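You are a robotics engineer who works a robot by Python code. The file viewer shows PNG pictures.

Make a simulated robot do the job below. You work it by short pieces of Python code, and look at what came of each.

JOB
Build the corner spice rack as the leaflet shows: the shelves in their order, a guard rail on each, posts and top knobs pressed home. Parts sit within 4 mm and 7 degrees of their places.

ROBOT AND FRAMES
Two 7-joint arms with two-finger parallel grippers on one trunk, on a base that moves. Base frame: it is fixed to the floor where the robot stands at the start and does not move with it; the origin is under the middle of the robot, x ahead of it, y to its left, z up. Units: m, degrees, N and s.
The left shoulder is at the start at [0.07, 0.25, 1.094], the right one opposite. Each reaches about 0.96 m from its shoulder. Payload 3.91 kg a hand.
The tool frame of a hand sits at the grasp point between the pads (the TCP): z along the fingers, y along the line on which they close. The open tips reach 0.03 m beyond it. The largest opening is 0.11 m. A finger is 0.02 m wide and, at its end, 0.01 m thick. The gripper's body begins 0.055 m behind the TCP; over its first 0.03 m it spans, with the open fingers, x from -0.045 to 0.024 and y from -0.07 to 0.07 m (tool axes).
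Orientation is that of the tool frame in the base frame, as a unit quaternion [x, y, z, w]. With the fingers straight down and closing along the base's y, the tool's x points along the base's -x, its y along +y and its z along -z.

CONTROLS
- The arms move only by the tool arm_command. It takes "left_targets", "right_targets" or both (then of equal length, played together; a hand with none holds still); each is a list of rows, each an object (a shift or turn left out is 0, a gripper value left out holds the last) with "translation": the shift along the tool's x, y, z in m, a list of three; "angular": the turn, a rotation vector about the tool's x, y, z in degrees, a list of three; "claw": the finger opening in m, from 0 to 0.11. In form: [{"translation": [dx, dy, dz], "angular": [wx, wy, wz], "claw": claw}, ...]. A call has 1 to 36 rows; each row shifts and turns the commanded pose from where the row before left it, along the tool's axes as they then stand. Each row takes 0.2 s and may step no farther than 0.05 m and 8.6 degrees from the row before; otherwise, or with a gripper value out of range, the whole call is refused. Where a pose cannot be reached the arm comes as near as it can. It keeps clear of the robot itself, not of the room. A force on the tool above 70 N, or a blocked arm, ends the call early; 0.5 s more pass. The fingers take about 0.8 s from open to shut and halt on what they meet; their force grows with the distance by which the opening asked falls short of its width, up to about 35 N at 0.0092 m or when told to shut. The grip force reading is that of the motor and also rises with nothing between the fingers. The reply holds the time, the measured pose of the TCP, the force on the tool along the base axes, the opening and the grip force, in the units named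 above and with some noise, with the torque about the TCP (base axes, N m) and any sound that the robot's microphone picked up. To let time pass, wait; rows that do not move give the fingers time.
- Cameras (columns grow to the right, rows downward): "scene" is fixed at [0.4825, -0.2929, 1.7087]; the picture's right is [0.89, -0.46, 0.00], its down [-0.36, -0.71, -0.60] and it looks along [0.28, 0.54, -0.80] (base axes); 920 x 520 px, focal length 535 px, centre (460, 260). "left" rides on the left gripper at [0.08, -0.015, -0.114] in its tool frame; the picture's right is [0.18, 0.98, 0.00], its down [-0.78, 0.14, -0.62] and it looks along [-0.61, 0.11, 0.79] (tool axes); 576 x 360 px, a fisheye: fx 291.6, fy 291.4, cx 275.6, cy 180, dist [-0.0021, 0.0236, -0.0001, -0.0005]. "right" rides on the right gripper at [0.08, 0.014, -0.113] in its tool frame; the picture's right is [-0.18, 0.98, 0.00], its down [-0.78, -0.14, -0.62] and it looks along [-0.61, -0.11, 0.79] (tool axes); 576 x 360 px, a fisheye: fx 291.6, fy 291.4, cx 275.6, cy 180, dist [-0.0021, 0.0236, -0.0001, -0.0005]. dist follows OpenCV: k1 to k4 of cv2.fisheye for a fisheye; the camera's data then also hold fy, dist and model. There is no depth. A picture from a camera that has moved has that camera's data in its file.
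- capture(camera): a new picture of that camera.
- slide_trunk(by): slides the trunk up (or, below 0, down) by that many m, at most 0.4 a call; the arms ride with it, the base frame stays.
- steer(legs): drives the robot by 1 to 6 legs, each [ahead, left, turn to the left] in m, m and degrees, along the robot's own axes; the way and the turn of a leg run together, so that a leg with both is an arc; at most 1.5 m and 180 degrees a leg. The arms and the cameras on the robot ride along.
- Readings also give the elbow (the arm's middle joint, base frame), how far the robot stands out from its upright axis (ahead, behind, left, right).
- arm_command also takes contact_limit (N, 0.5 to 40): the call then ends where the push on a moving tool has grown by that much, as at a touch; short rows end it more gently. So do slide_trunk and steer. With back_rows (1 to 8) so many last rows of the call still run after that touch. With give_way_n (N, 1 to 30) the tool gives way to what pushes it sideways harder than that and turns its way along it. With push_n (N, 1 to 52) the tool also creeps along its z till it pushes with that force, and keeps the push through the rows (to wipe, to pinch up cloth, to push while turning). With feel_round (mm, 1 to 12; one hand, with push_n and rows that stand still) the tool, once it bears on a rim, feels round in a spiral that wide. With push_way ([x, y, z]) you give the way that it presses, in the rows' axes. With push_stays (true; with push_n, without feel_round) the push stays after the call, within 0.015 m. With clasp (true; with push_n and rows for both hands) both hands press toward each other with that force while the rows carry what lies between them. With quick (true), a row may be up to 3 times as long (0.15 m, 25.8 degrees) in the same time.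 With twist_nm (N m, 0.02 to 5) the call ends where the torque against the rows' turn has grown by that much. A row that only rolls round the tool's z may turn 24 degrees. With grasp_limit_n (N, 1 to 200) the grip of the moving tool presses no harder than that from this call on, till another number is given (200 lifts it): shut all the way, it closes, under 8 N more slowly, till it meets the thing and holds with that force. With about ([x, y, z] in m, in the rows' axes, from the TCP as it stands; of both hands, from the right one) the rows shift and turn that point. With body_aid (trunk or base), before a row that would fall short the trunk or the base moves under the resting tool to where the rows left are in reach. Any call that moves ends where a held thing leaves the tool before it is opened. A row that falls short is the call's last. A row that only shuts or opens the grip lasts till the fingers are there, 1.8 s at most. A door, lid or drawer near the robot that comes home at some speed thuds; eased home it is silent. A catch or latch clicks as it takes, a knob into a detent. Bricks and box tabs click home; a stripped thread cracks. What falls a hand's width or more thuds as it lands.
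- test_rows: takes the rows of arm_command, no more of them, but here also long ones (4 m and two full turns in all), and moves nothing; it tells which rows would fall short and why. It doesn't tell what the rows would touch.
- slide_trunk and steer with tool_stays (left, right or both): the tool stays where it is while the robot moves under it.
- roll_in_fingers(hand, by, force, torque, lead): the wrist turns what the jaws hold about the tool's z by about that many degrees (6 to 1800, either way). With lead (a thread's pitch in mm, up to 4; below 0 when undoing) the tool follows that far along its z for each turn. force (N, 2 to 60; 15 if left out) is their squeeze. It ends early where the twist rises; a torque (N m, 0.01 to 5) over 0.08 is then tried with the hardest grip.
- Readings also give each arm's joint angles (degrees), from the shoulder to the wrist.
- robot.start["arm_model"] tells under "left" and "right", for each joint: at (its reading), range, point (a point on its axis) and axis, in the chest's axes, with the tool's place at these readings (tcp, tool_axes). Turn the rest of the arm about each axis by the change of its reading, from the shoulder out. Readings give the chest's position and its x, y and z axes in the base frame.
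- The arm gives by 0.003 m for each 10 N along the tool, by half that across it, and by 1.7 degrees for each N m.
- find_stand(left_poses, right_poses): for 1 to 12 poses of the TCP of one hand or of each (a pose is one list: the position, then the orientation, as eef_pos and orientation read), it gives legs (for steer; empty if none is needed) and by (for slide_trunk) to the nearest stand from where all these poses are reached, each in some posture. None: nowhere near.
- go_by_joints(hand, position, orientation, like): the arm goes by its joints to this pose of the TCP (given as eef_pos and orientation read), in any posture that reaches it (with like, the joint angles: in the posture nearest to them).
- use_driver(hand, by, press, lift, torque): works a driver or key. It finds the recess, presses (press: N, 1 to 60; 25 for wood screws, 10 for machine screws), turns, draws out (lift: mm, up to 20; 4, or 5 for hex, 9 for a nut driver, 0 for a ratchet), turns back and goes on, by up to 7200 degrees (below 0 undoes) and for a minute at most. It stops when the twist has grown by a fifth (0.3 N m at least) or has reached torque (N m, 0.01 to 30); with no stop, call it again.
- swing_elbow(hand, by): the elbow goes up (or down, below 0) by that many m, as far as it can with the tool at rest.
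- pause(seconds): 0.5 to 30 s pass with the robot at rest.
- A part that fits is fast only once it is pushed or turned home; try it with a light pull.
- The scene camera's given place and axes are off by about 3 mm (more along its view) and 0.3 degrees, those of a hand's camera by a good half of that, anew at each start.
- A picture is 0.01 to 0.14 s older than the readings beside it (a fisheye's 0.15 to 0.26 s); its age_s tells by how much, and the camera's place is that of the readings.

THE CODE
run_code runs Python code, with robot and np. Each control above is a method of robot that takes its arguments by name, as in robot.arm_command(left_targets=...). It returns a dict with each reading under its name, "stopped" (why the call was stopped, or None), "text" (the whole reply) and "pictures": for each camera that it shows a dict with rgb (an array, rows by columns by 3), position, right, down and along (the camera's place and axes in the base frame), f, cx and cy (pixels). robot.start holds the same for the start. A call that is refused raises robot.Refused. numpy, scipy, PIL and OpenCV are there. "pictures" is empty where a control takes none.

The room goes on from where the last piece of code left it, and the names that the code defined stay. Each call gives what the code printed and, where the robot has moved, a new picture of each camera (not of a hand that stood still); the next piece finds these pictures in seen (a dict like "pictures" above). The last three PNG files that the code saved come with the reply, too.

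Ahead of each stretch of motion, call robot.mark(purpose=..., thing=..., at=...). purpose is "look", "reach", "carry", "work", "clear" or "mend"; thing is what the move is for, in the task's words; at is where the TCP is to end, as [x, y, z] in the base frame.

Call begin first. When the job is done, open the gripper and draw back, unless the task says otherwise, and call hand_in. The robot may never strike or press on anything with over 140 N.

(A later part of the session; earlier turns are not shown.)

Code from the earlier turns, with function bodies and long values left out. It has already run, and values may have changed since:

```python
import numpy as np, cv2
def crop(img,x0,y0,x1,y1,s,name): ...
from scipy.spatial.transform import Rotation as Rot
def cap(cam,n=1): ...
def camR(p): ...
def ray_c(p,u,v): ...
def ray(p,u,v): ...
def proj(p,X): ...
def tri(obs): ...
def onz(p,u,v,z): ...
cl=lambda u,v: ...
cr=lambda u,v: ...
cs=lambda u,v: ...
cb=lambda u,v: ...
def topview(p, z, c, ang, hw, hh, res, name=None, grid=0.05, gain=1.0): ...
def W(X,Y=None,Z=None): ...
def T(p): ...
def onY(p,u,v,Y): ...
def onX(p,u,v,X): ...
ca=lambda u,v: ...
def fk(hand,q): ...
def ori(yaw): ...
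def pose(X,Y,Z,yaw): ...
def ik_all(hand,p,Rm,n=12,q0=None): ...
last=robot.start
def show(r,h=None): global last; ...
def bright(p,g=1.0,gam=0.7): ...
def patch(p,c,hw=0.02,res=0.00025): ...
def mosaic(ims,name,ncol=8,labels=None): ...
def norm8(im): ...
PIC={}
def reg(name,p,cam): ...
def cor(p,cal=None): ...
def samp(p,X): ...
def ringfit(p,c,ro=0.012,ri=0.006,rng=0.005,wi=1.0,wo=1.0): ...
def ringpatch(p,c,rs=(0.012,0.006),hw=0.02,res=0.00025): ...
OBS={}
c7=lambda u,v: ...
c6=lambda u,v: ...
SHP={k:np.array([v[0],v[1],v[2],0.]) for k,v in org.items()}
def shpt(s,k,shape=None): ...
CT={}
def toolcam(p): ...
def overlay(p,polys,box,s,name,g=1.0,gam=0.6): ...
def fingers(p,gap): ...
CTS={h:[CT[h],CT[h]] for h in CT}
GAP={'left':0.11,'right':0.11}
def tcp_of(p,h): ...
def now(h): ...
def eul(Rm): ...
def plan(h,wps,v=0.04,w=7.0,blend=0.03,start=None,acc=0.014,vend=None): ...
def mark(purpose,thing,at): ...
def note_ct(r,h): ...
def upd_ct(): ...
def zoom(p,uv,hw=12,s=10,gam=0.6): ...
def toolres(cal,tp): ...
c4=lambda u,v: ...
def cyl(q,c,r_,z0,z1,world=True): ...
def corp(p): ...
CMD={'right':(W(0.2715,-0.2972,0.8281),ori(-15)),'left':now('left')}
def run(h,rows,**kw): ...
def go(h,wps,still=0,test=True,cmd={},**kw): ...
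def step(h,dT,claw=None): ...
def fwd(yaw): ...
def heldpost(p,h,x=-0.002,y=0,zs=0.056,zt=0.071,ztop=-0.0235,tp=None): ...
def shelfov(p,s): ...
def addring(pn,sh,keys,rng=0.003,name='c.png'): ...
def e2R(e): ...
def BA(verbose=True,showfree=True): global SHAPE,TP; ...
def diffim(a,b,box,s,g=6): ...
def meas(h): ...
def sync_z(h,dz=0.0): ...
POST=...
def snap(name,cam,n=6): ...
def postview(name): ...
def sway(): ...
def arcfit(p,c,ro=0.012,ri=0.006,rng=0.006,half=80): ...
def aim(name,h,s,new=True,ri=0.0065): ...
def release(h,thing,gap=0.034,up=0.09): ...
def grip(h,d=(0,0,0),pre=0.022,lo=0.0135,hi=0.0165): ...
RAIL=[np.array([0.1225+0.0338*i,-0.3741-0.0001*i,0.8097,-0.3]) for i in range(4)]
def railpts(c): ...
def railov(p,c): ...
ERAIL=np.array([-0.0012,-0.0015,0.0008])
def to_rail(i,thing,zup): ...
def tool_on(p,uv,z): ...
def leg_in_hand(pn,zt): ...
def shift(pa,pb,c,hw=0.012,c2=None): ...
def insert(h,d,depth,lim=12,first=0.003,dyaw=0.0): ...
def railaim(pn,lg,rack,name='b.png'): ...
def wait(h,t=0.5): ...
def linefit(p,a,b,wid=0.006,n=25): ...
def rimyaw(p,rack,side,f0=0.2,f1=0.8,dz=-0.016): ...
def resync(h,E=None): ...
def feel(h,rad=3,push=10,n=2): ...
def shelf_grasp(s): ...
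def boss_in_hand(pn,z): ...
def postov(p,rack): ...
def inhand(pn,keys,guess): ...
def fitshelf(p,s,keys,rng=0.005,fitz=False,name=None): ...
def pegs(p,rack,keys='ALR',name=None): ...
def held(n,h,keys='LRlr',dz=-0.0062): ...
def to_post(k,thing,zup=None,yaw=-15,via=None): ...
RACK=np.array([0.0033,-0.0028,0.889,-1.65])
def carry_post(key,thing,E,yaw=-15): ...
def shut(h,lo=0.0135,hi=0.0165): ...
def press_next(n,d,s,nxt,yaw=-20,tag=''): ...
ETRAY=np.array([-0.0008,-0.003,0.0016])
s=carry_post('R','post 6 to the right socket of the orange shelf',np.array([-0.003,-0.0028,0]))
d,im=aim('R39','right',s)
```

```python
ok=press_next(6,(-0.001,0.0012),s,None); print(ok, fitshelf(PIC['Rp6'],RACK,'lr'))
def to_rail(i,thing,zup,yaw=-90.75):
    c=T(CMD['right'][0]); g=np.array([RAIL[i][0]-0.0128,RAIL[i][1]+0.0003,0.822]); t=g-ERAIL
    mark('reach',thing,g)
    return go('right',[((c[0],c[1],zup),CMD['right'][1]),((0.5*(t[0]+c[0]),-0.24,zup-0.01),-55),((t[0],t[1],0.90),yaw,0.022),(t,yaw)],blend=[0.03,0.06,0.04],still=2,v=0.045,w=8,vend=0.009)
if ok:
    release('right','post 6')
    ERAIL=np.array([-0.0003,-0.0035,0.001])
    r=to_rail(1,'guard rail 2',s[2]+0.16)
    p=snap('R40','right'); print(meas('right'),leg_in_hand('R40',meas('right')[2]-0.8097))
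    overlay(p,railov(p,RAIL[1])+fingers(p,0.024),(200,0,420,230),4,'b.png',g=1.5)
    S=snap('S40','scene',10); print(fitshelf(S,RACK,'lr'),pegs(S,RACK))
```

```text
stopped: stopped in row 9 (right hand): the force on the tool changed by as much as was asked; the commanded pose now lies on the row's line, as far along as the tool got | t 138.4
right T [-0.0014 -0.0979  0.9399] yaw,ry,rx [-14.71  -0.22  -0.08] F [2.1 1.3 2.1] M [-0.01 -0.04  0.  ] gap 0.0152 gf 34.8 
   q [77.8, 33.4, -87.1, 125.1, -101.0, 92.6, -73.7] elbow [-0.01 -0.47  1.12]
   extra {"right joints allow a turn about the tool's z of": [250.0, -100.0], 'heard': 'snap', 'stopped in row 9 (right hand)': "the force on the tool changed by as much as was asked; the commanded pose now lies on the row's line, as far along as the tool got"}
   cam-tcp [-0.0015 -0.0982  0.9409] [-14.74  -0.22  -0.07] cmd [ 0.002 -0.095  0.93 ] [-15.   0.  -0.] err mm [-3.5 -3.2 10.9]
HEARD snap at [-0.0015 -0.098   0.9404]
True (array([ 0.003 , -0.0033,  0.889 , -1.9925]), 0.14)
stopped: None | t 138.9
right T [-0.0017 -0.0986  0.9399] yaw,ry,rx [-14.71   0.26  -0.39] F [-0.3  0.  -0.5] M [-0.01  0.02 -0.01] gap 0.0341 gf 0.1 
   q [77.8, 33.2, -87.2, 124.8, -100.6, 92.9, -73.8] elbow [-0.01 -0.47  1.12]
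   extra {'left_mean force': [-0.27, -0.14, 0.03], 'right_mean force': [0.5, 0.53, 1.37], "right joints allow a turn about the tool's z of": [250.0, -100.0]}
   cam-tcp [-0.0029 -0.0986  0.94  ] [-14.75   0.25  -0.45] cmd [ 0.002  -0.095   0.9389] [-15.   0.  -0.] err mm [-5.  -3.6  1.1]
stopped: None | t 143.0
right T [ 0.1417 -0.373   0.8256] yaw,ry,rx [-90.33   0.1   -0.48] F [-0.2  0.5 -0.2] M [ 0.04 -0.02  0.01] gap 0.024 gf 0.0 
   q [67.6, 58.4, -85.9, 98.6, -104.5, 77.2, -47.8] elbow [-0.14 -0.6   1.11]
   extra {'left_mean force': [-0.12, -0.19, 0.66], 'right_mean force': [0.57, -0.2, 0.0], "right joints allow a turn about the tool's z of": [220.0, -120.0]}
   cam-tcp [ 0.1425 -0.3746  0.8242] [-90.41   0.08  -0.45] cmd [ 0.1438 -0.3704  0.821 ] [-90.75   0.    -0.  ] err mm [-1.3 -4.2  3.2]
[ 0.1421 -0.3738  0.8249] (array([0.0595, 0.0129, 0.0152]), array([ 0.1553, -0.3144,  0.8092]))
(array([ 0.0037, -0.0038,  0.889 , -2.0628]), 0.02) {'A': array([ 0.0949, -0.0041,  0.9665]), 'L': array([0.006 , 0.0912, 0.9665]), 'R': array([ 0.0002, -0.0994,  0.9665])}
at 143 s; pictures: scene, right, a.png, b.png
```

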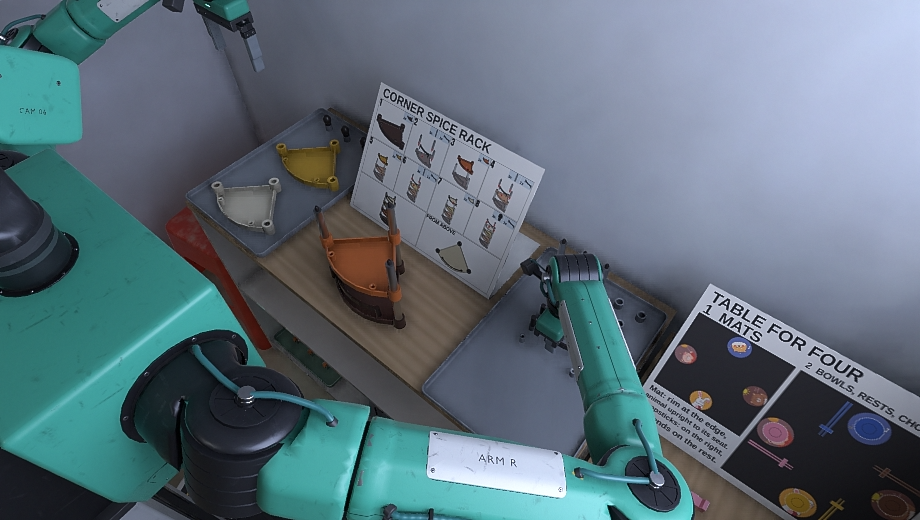

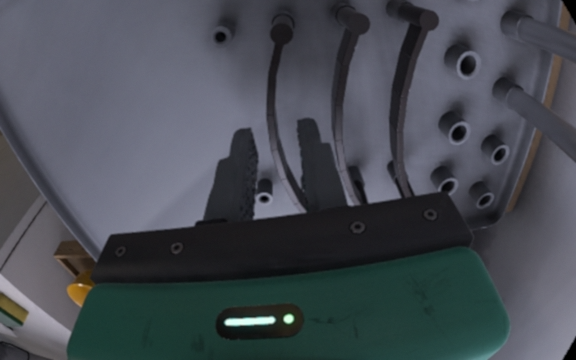

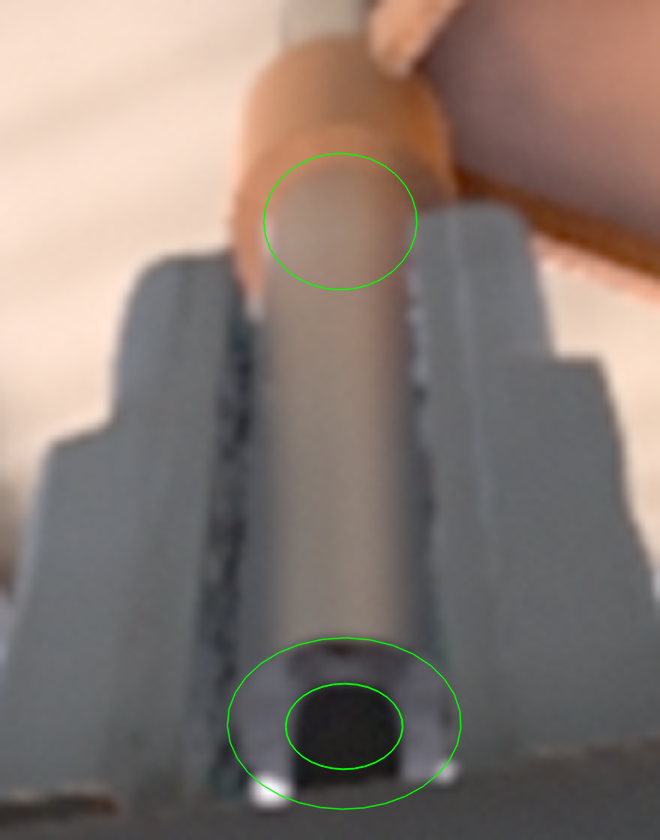

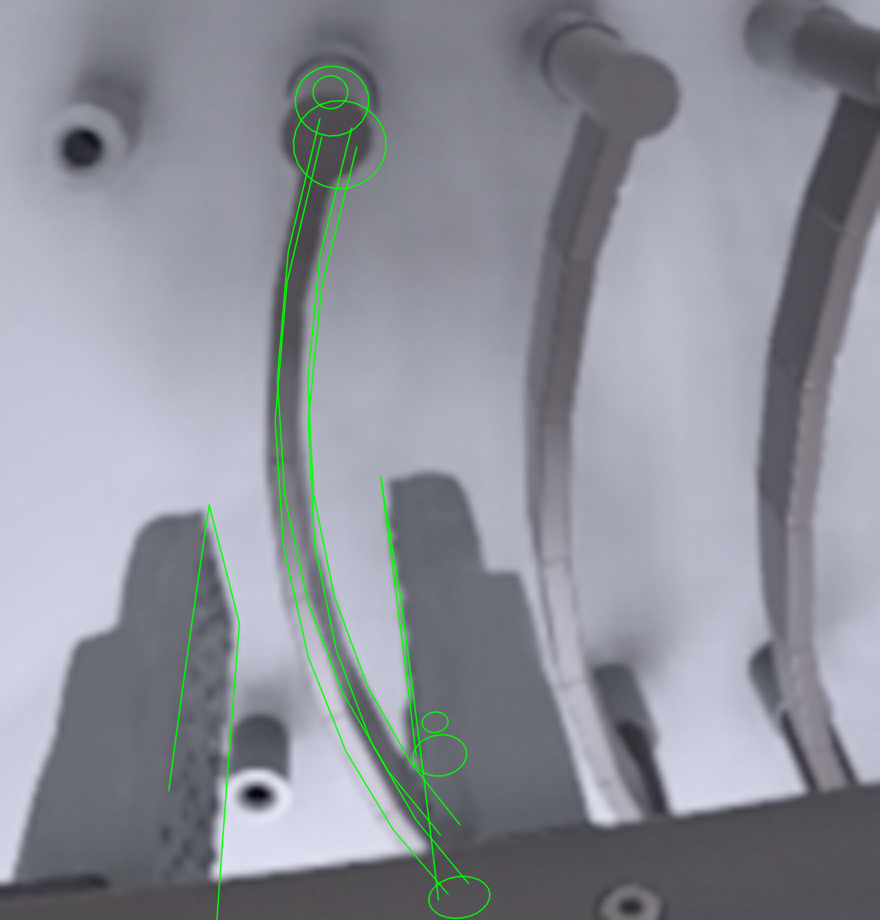

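```python
RACK=np.array([0.0034,-0.0036,0.889,-2.03])
r=run('right',[step('right',(0.0,0.0002,-0.0015),0.014),{'claw':0.0}]); assert 0.002<last['right_finger_gap']<0.006
zt=meas('right')[2]-0.8097; print('zt',zt)
def carry_rail(thing,E,zt,dy=-0.2):
    mid=(shpt(RACK,'l')+shpt(RACK,'r'))/2
    g=mid-0.014*fwd(RACK[3])+[0,-0.0004,zt+0.044+0.008]; t=g-E; c=T(CMD['right'][0]); yw=-90+RACK[3]+dy; zu=g[2]+0.04
    mark('carry',thing,(g[0],g[1],mid[2]+0.031+zt))
    r=go('right',[((c[0],c[1],0.89),CMD['right'][1]),((-0.08,-0.18,zu),yw),((-0.052,t[1],zu),yw),(t,yw)],blend=[0.035,0.08,0.02],still=2,vend=0.007)
    return g
g=carry_rail('guard rail 2 to the orange shelf',np.array([-0.0038,-0.0035,0.001]),zt)
p=snap('R41','right'); lg,_=leg_in_hand('R41',zt); print(meas('right'),lg,eul(tcp_of(p,'right')[1]))
print('rack yaw',rimyaw(p,RACK,'L',0.15,0.7,-0.012),rimyaw(p,RACK,'R',0.2,0.7,-0.012))
railaim('R41',lg,RACK)
overlay(p,shelfov(p,RACK),(220,0,500,230),4,'a.png',g=1.5);
```

```text
stopped: None | t 143.7
right T [ 0.1434 -0.3733  0.8243] yaw,ry,rx [-90.17   0.01  -0.41] F [ 0.3 -1.8  2.5] M [ 0.01 -0.05  0.11] gap 0.0038 gf 35.4 
   q [67.5, 58.3, -85.9, 98.5, -104.6, 77.1, -47.9] elbow [-0.14 -0.6   1.11]
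   extra {"right joints allow a turn about the tool's z of": [220.0, -120.0]}
   cam-tcp [ 0.1422 -0.374   0.8247] [-90.2    0.08  -0.53] cmd [ 0.1438 -0.3702  0.8195] [-90.75   0.    -0.  ] err mm [-1.6 -3.8  5.2]
zt 0.014783300826177515
stopped: None | t 148.0
right T [-0.0298 -0.0018  0.9491] yaw,ry,rx [-91.98   0.1   -0.06] F [-0.2  0.1 -0.7] M [-0.01 -0.02 -0.02] gap 0.0038 gf 35.1 
   q [77.7, 17.7, -86.5, 120.3, -100.4, 95.7, 14.0] elbow [ 0.03 -0.37  1.11]
   extra {'left_mean force': [0.29, -0.29, -0.15], 'right_mean force': [0.0, -0.05, -0.57], "right joints allow a turn about the tool's z of": [160.0, -180.0]}
   cam-tcp [-0.0293 -0.0028  0.9496] [-91.84   0.21  -0.08] cmd [-0.0262  0.0007  0.947 ] [-92.23   0.    -0.  ] err mm [-3.1 -3.5  2.6]
[-0.0296 -0.0023  0.9493] [0.0589 0.0144 0.0148] [-91.9109   0.1519  -0.068 ]
rack yaw -1.93 -2.23
pin [-0.0133  0.056   0.8894] socket expected [-0.0139  0.0557  0.8812] fit [-0.0153  0.0555  0.8812] move(exp) [-0.6 -0.4 -8.2] move(fit) [-2.  -0.5 -8.2]
at 148 s; pictures: scene, right, b.png, a.png
```

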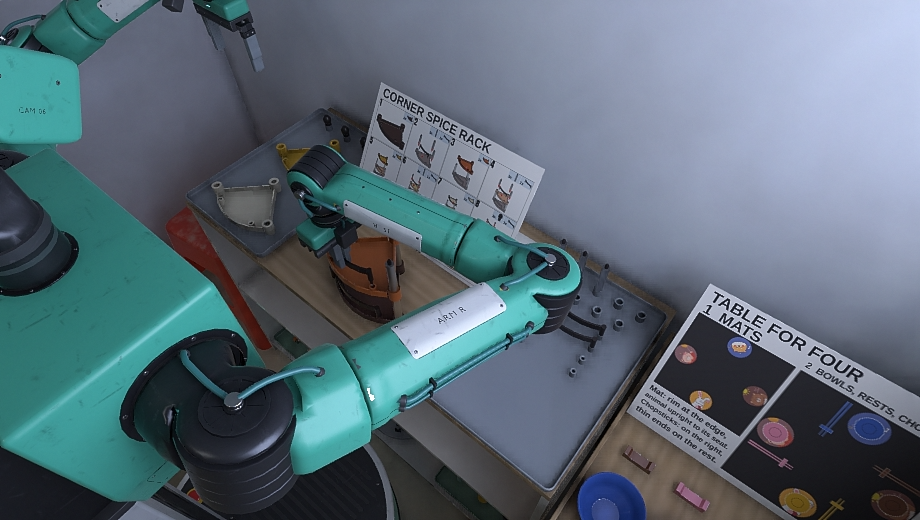

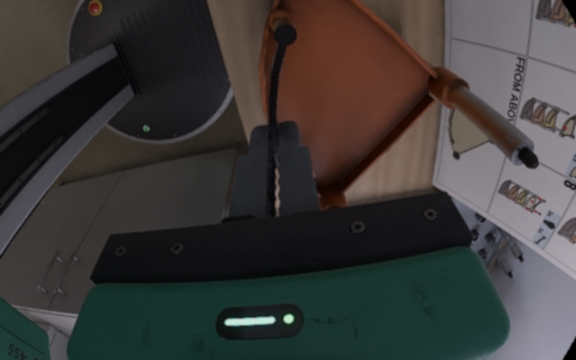

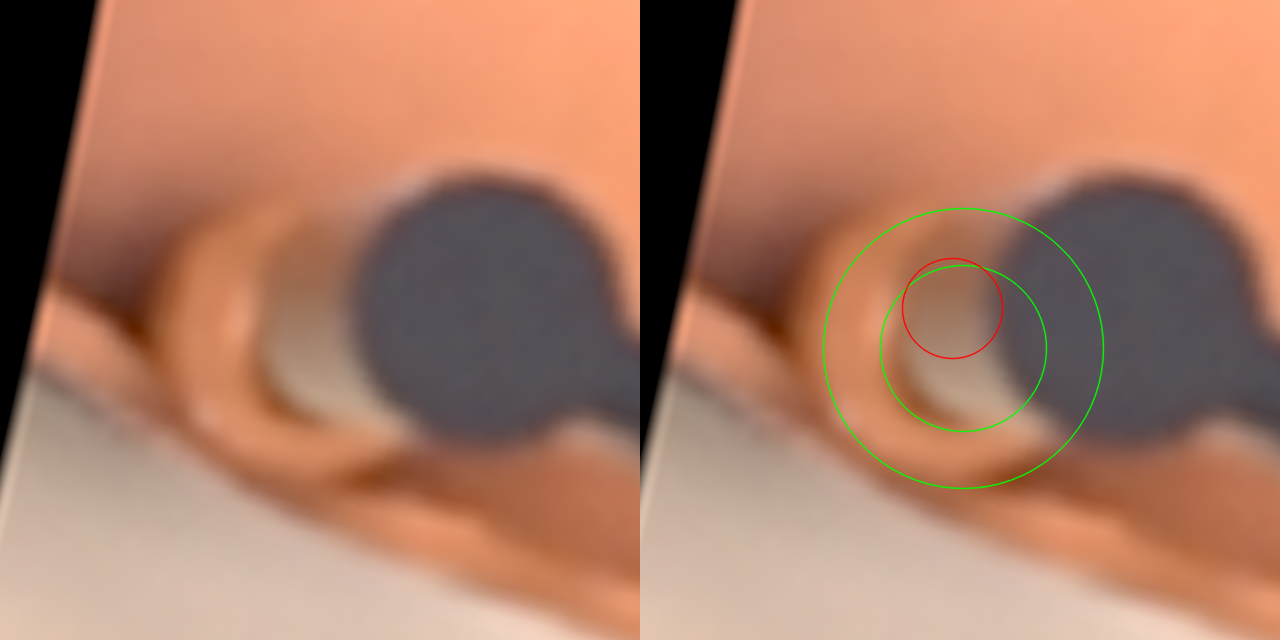

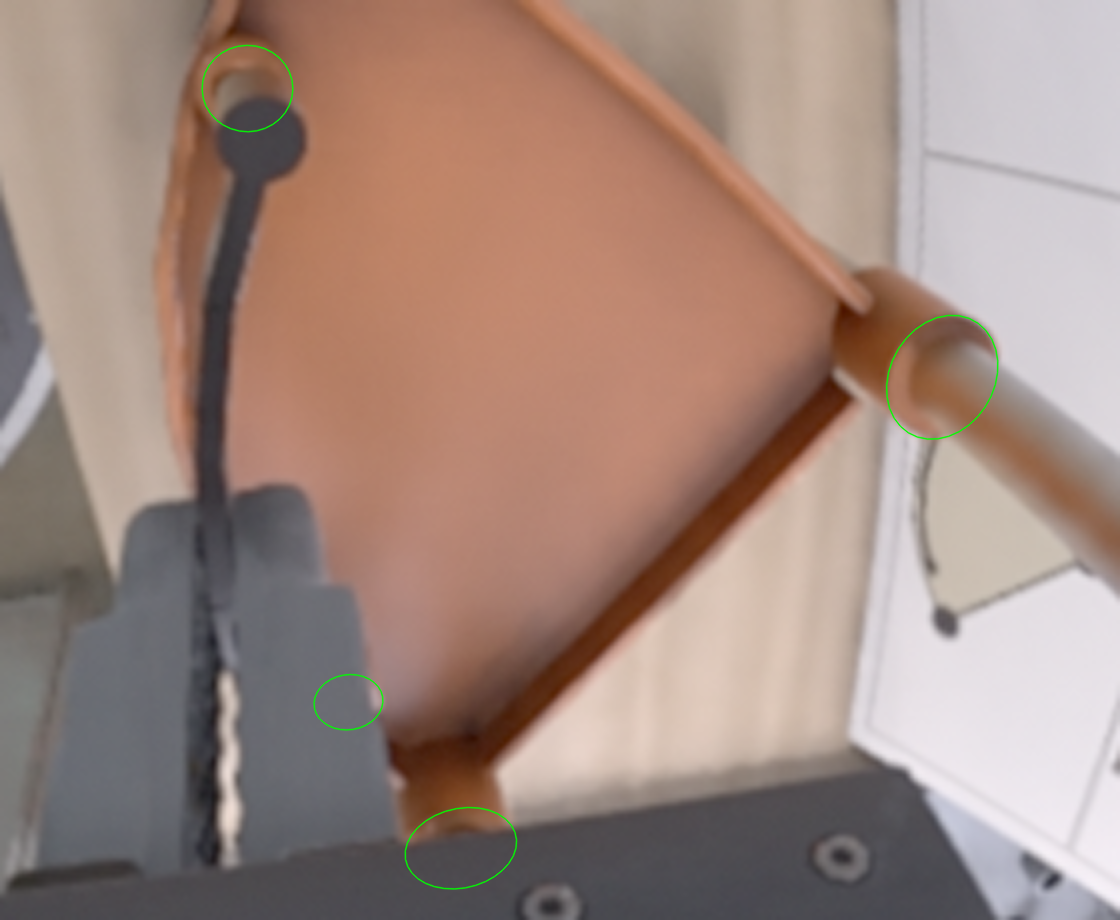

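```python
mark('work','seat guard rail 2 in its sockets',(g[0],g[1],0.8812+0.031+zt))
r=insert('right',(-0.0012,0.0005),0.031,lim=10)
print('seat expected',0.8812+0.031+zt)
p=snap('R42','right'); railaim('R42',lg,RACK); S9=snap('S42','scene',8)
overlay(S9,[],(310,210,430,330),8,'a.png',g=2);
```

```text
stopped: stopped in row 8 (right hand): the force on the tool changed by as much as was asked; the commanded pose now lies on the row's line, as far along as the tool got | t 150.2
right T [-0.0315 -0.0013  0.9265] yaw,ry,rx [-91.98   0.13  -0.22] F [ 0.6 -0.9  0.4] M [-0.05  0.01  0.01] gap 0.0038 gf 34.7 
   q [75.9, 17.6, -88.6, 119.7, -103.2, 94.3, 13.8] elbow [ 0.02 -0.37  1.1 ]
   extra {"right joints allow a turn about the tool's z of": [160.0, -180.0], 'stopped in row 8 (right hand)': "the force on the tool changed by as much as was asked; the commanded pose now lies on the row's line, as far along as the tool got"}
   cam-tcp [-0.0301 -0.0012  0.9255] [-91.94   0.14  -0.22] cmd [-0.0274  0.0012  0.916 ] [-92.23   0.    -0.  ] err mm [-2.7 -2.4  9.5]
HEARD None at [-0.0308 -0.0013  0.926 ]
seat expected 0.9269833008261775
pin [-0.0145  0.0569  0.8659] socket expected [-0.0139  0.0557  0.8812] fit [-0.0143  0.0544  0.8812] move(exp) [ 0.6 -1.2 15.3] move(fit) [ 0.1 -2.5 15.3]
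at 150 s; pictures: scene, right, b.png, a.png
```

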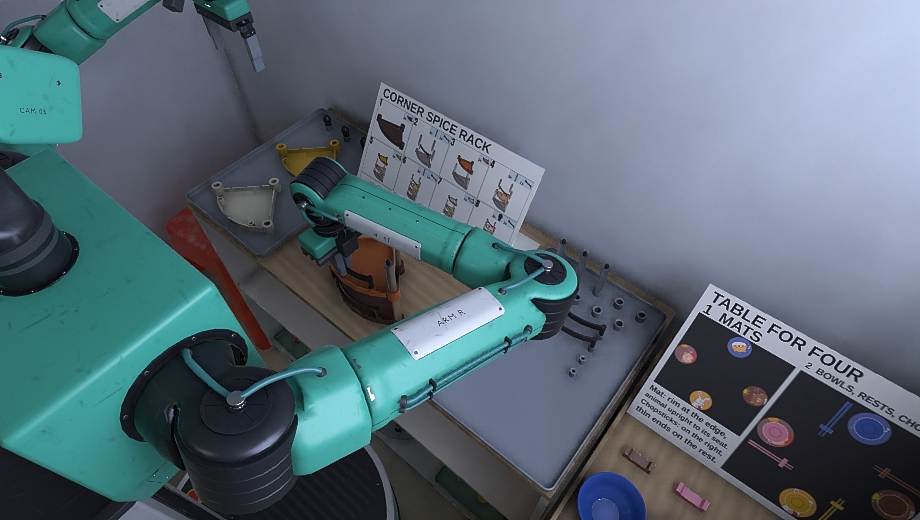

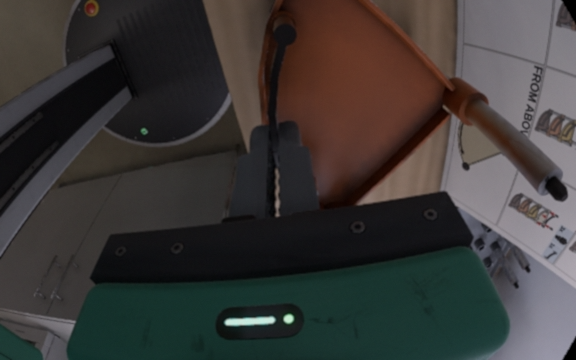

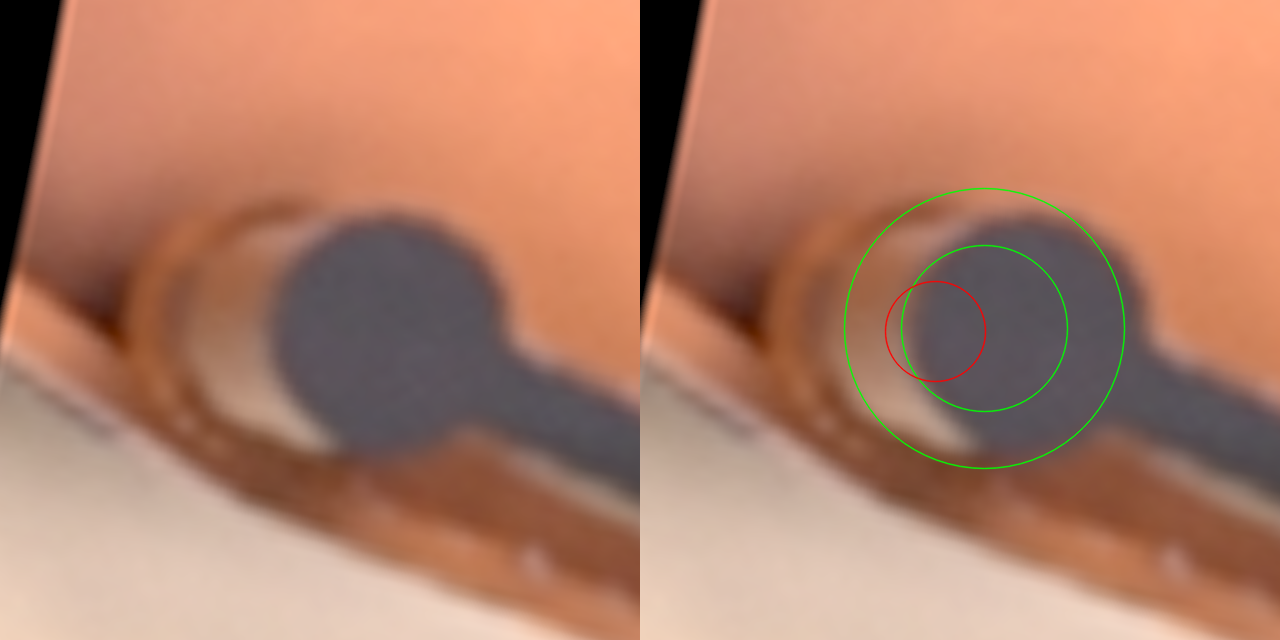

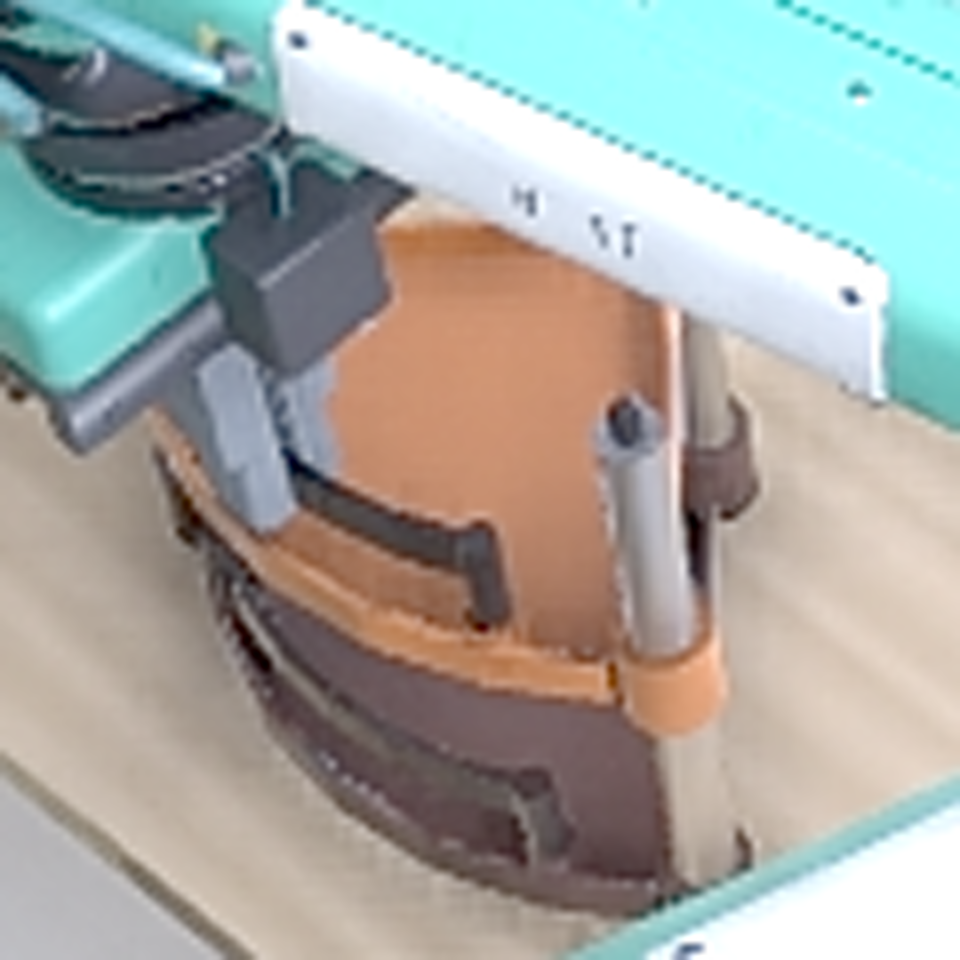

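```python
def adv(h,rows):
    p,Rm=CMD[h]
    for row in rows:
        if 'claw' in row: GAP[h]=row['claw']
        p=p+Rm@np.array(row.get('translation',[0,0,0])); Rm=Rm@Rot.from_rotvec(row.get('angular',[0,0,0]),degrees=True).as_matrix()
    CMD[h]=(p,Rm)
def run2(L,R_,lead=None,**kw):
    n=max(len(L),len(R_))
    L=([{}]*(n-len(L))+L) if lead=='right' else L+[{}]*(n-len(L))
    R_=([{}]*(n-len(R_))+R_) if lead=='left' else R_+[{}]*(n-len(R_))
    t=robot.test_rows(left_targets=L,right_targets=R_)['text']
    if 'every row is in reach' not in t: print(t); raise RuntimeError('reach')
    r=robot.arm_command(left_targets=L,right_targets=R_,**kw); adv('left',L); adv('right',R_)
    for h in ('left','right'): note_ct(r,h)
    upd_ct(); show(r)
    for h in ('left','right'): print(h,'meas',meas(h),'err mm',np.round((meas(h)-T(CMD[h][0]))*1e3,1),'cmd eul',np.round(eul(CMD[h][1]),2))
    return r
r=release('right','guard rail 2',0.022); note_ct(r,'left'); upd_ct()
p=snap('R43','right'); print('rack yaw',rimyaw(p,RACK,'L',0.15,0.7,-0.012),rimyaw(p,RACK,'R',0.2,0.7,-0.012),arcfit(cor(p),shpt(RACK,'A'),0.012,0.008))
CMD['left']=(W(meas('left')),e2R([0.35,0.15,-0.15])); print(eul(now('left')[1]),last['left_orientation'])
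gl=shelf_grasp(SHP['ye'])+[0,0,0.003]; print(gl)
L=plan('left',[((gl[0],gl[1],0.93),0,0.05),((gl[0],gl[1],0.84),0,0.044)],start=CMD['left'],blend=0.07,v=0.025,acc=0.008,vend=0.007)+[{}]*2
c=T(CMD['right'][0]); t=np.r_[POST['pb2'],0.91]-ETRAY
R_=plan('right',[((c[0],c[1],1.055),CMD['right'][1]),((0.10,-0.26,1.04),-50,0.034),((t[0],t[1],0.97),-20),(t,-20)],start=CMD['right'],blend=[0.035,0.08,0.04],v=0.045,w=8,vend=0.009)+[{}]*2
print(len(L),len(R_))
mark('reach','yellow shelf (left hand); post 7 (right hand)',gl)
r=run2(L,R_,lead='right')
p=snap('L44','left'); S=snap('S44','scene',12)
addring('L44','ye','AL',0.005)
print(CT['left'][0],len(CTS['left']))
overlay(S,postov(S,RACK),(305,190,420,335),8,'a.png',g=1.7); print(pegs(S,RACK,name='b.png'))
```

```text
stopped: None | t 151.1
right T [-0.032  -0.0014  0.926 ] yaw,ry,rx [-91.98   0.13  -0.22] F [-0.1 -0.1 -0.5] M [-0.02 -0.01  0.01] gap 0.0215 gf 0.1 
   q [75.8, 17.6, -88.6, 119.8, -103.2, 94.3, 13.8] elbow [ 0.02 -0.37  1.1 ]
   extra {'left_mean force': [-0.03, 0.11, 0.1], 'right_mean force': [0.13, -0.07, 0.57], "right joints allow a turn about the tool's z of": [160.0, -180.0]}
   cam-tcp [-0.0302 -0.0023  0.9266] [-91.91   0.16  -0.35] cmd [-0.0274  0.0012  0.925 ] [-92.23   0.    -0.  ] err mm [-2.9 -3.5  1.6]
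rack yaw -2.53 -2.83 [ 0.0995 -0.008   0.889 ]
[ 0.3679  0.1001 -0.2129] [-0.211, 0.977, -0.001, 0.0]
[0.2789 0.3827 0.7971]
19 22
stopped: None | t 156.3
left T [0.2764 0.381  0.8434] yaw,ry,rx [ 0.35  0.   -0.  ] F [ 0.9  0.4 -0.2] M [ 0.01 -0.04  0.03] gap 0.0459 gf 0.1 
   q [68.1, 43.8, -74.6, 66.9, 75.4, -83.6, 21.7] elbow [-0.08  0.5   1.08]
right T [ 0.3155 -0.3734  0.9104] yaw,ry,rx [-19.87   0.09  -0.21] F [0.5 0.2 0.5] M [-0.02 -0.01 -0.01] gap 0.0324 gf 0.0 
   q [78.4, 39.2, -81.9, 62.9, -98.5, 86.5, -136.4] elbow [-0.04 -0.5   1.13]
   extra {'left_mean force': [-0.16, -0.07, 0.09], 'right_mean force': [-0.07, -0.07, -0.09], "left joints allow a turn about the tool's z of": [190.0, -150.0], "right joints allow a turn about the tool's z of": [310.0, -30.0]}
left meas [0.2769 0.3816 0.8433] err mm [-2.  -1.2  3.3] cmd eul [ 0.  0. -0.]
right meas [ 0.3157 -0.3736  0.9106] err mm [-0.1 -2.4  2.2] cmd eul [-20.   0.  -0.]
L44 yeA [0.2768 0.3829 0.7891] [-0.6  0.2  0. ]
L44 yeL [0.1802 0.48   0.7891] [-1.7  1.7  0. ]
[ 0.0809 -0.0154 -0.1141] 4
{'A': array([ 0.0975, -0.0072,  0.9665]), 'L': array([0.0061, 0.092 , 0.9665]), 'R': array([-0.0015, -0.0987,  0.9665])}
at 156 s; pictures: scene, right, left, c.png, a.png, b.png
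```

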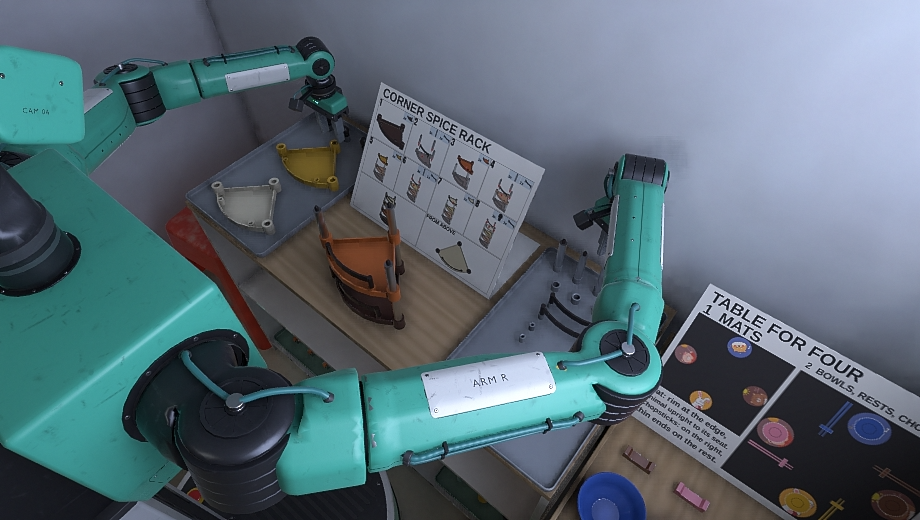

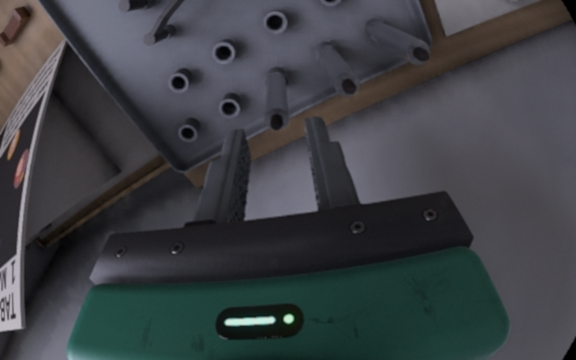

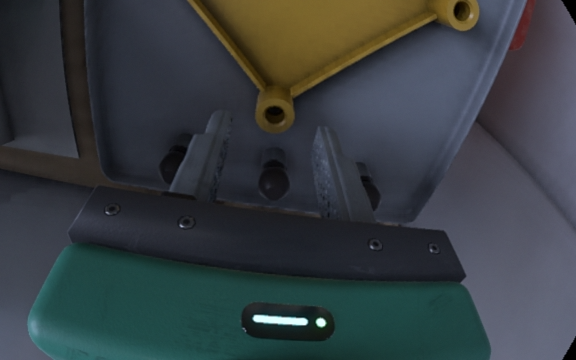

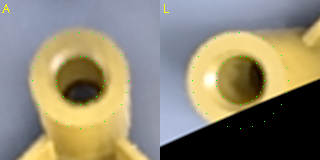

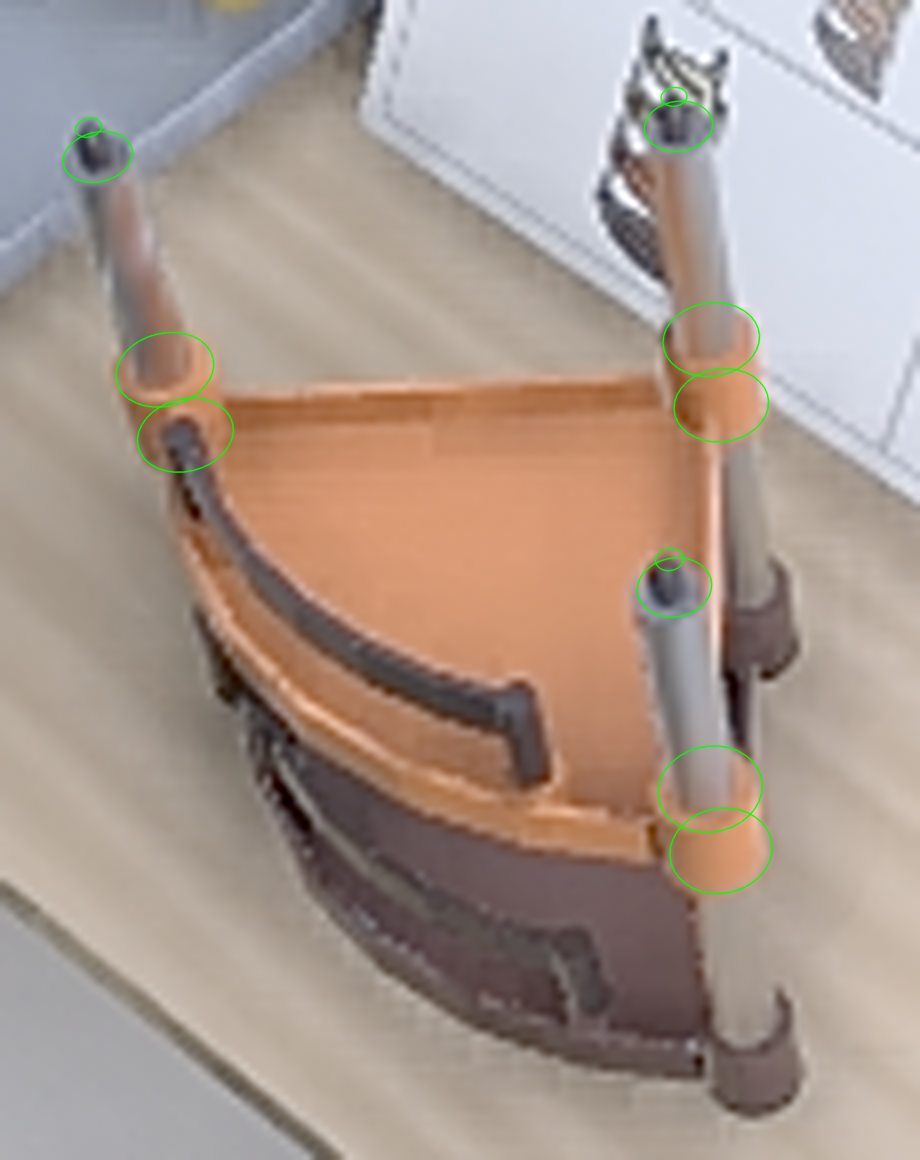

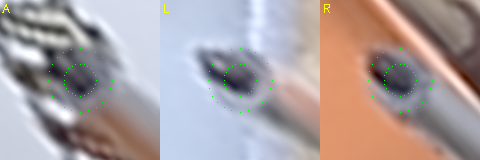

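```python
RACK=np.array([0.003,-0.0033,0.889,-2.45])
OBS.pop(('L44','yeL'))
c=T(CMD['left'][0]); t=c+[0.0014,0.0012,-0.0455]
r=go('left',[((t[0],t[1],t[2]+0.025),-0.3,0.042),(t,-0.3,0.034)],v=0.02,acc=0.008,vend=0.006,still=2)
p=snap('L45','left'); b,c2=boss_in_hand('L45',0.7893); print(meas('left'),b,c2,fitshelf(p,SHP['ye'],'AL',fitz=True),rimyaw(p,SHP['ye'],'L',0.15,0.65,-0.012),rimyaw(p,SHP['ye'],'R',0.15,0.5,-0.012))
overlay(p,cyl(cor(p),c2,0.012,c2[2],c2[2]-0.026)+fingers(p,last['left_finger_gap']+0.002),(160,40,400,230),5,'a.png');
```

```text
stopped: None | t 157.8
left T [0.2789 0.3824 0.7967] yaw,ry,rx [-0.21  0.31  0.18] F [ 0.2 -0.4 -0.8] M [-0.03  0.01 -0.01] gap 0.0351 gf 0.0 
   q [64.9, 41.5, -74.7, 62.3, 74.2, -79.9, 19.2] elbow [-0.08  0.48  1.06]
   extra {'left_mean force': [0.49, -0.07, -0.29], 'right_mean force': [-0.1, 0.26, 0.27], "left joints allow a turn about the tool's z of": [190.0, -150.0]}
   cam-tcp [0.2794 0.3836 0.7974] [-0.2   0.19  0.01] cmd [0.2803 0.3839 0.7945] [-0.3  0.  -0. ] err mm [-0.9 -0.3  2.9]
[0.2791 0.383  0.797 ] [ 0.0016 -0.0003  0.0077] [0.2775 0.3827 0.7893] (array([ 0.1817,  0.3835,  0.7895, -0.2426]), 0.0) -0.04 -0.19
at 158 s; pictures: scene, left, a.png
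```

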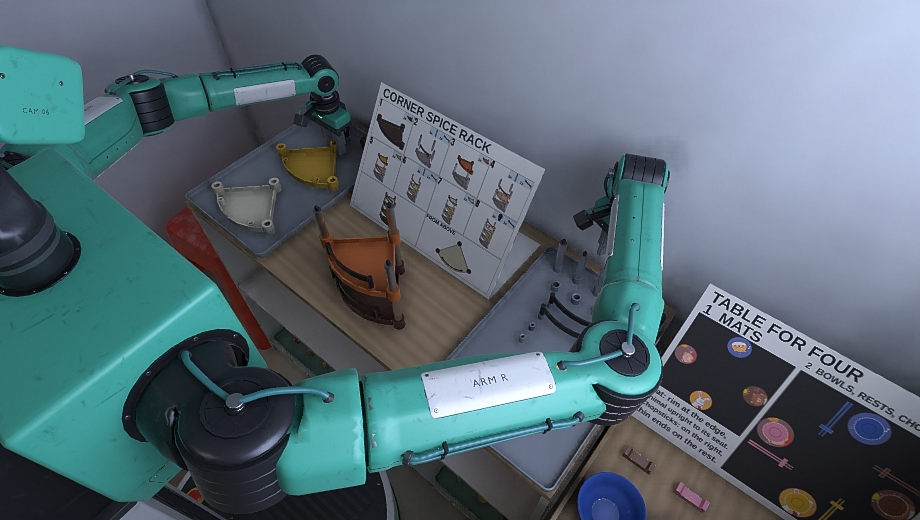

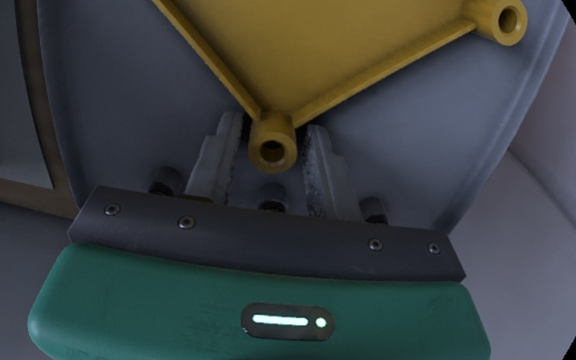

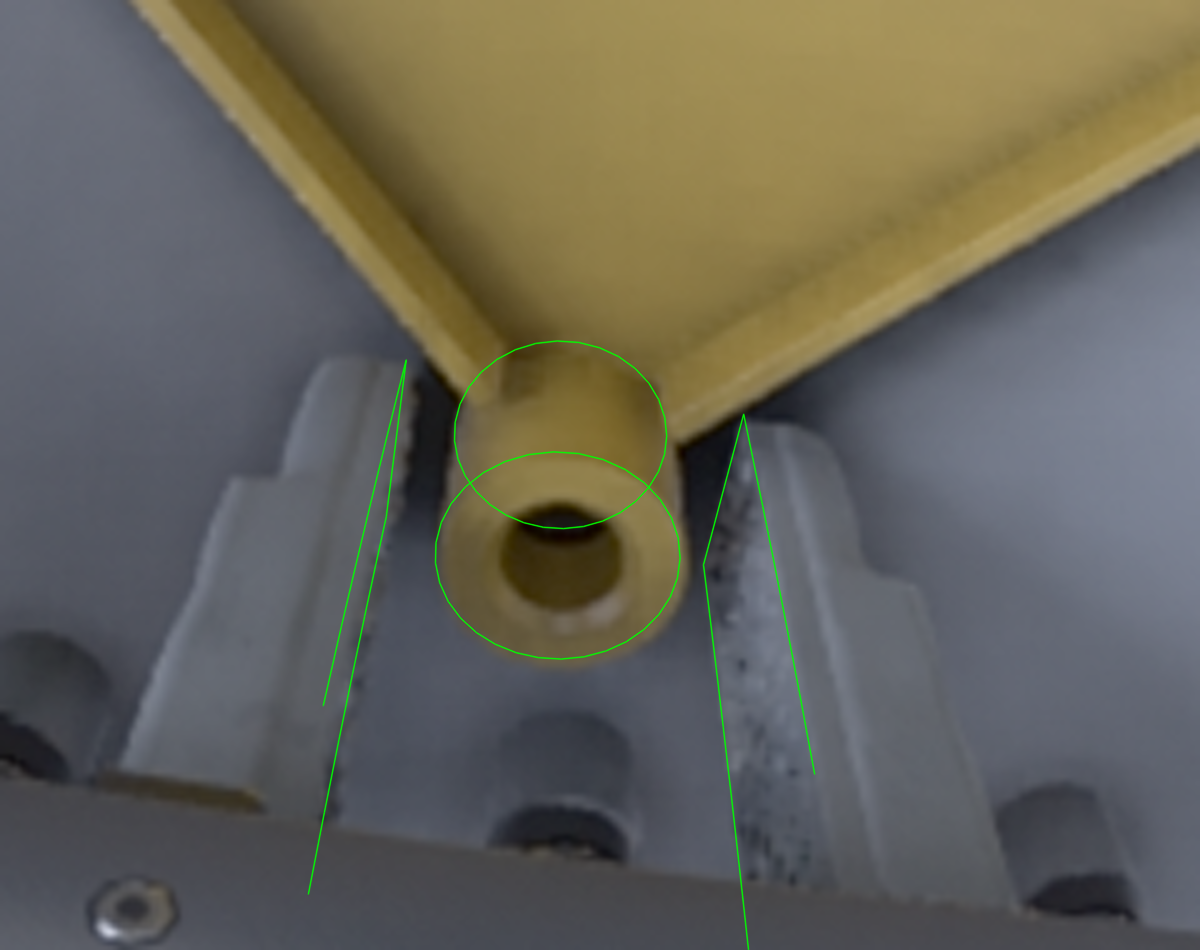

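```python
shut('left',0.021,0.026)
p=snap('L46','left'); dzs=0.7893-meas('left')[2]; print(dzs,fitshelf(p,SHP['ye'],'AL',fitz=True),eul(tcp_of(p,'left')[1]))
a=shpt(RACK,'A'); g=a+0.0016*fwd(RACK[3]); g[2]=1.019
E=np.array([-0.001,0.0,0.001]); t=g-E; c=T(CMD['left'][0]); Rt=Rot.from_euler('z',RACK[3]+0.1,degrees=True).as_matrix()@CMD['left'][1]
mark('carry','yellow shelf onto the three posts',(g[0],g[1],1.0))
r=go('left',[((c[0],c[1],0.89),CMD['left'][1]),((0.14,0.32,1.06),Rt),((t[0],t[1],1.055),Rt),(t,Rt)],blend=[0.06,0.09,0.03],still=2,v=0.036,acc=0.01,vend=0.006)
a,b=held('47','left',dz=dzs)
overlay(PIC['S47'],postov(PIC['S47'],RACK),(290,160,430,335),7,'a.png',g=1.7);
```

```text
stopped: None | t 158.4
left T [0.2789 0.3819 0.7968] yaw,ry,rx [-0.23 -0.07  0.34] F [-1.6 -0.1  0.2] M [0.06 0.07 0.  ] gap 0.0219 gf 35.6 
   q [64.9, 41.6, -74.8, 62.7, 73.8, -79.7, 19.6] elbow [-0.07  0.48  1.06]
   extra {'left_mean force': [-0.15, 0.34, 0.68], 'right_mean force': [0.07, 0.05, 0.03], "left joints allow a turn about the tool's z of": [190.0, -150.0]}
   cam-tcp [0.2791 0.3818 0.7966] [-0.16 -0.    0.36] cmd [0.2803 0.3839 0.7945] [-0.3  0.  -0. ] err mm [-1.2 -2.2  2.1]
grasp at [0.279  0.3818 0.7967]
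-0.007394345867554608 (array([ 0.1814,  0.383 ,  0.7888, -0.3476]), 0.0) [-0.1967 -0.0379  0.3456]
stopped: None | t 164.5
left T [ 0.1    -0.009   1.0209] yaw,ry,rx [-2.68 -0.3   0.28] F [-0.2 -0.5 -1.1] M [-0.01 -0.1   0.  ] gap 0.0219 gf 34.6 
   q [86.6, 20.0, -82.2, 102.9, 87.8, -97.2, 79.6] elbow [0.02 0.35 1.17]
   extra {'left_mean force': [0.01, 0.16, -1.13], 'right_mean force': [0.06, 0.12, -0.13], "left joints allow a turn about the tool's z of": [250.0, -90.0]}
   cam-tcp [ 0.1003 -0.0088  1.0202] [-2.56 -0.24  0.14] cmd [ 0.101  -0.0075  1.018 ] [-2.65  0.   -0.  ] err mm [-0.7 -1.4  2.2]
hand (array([ 0.0031, -0.0043,  1.0131, -2.4865]), 0.5) scene (array([ 0.0026, -0.0062,  1.0131, -2.4621]), 0.18) move mm [-0.11  1.02  0.04] [0.36 2.86 0.01]
at 164 s; pictures: scene, left, b.png, a.png
```

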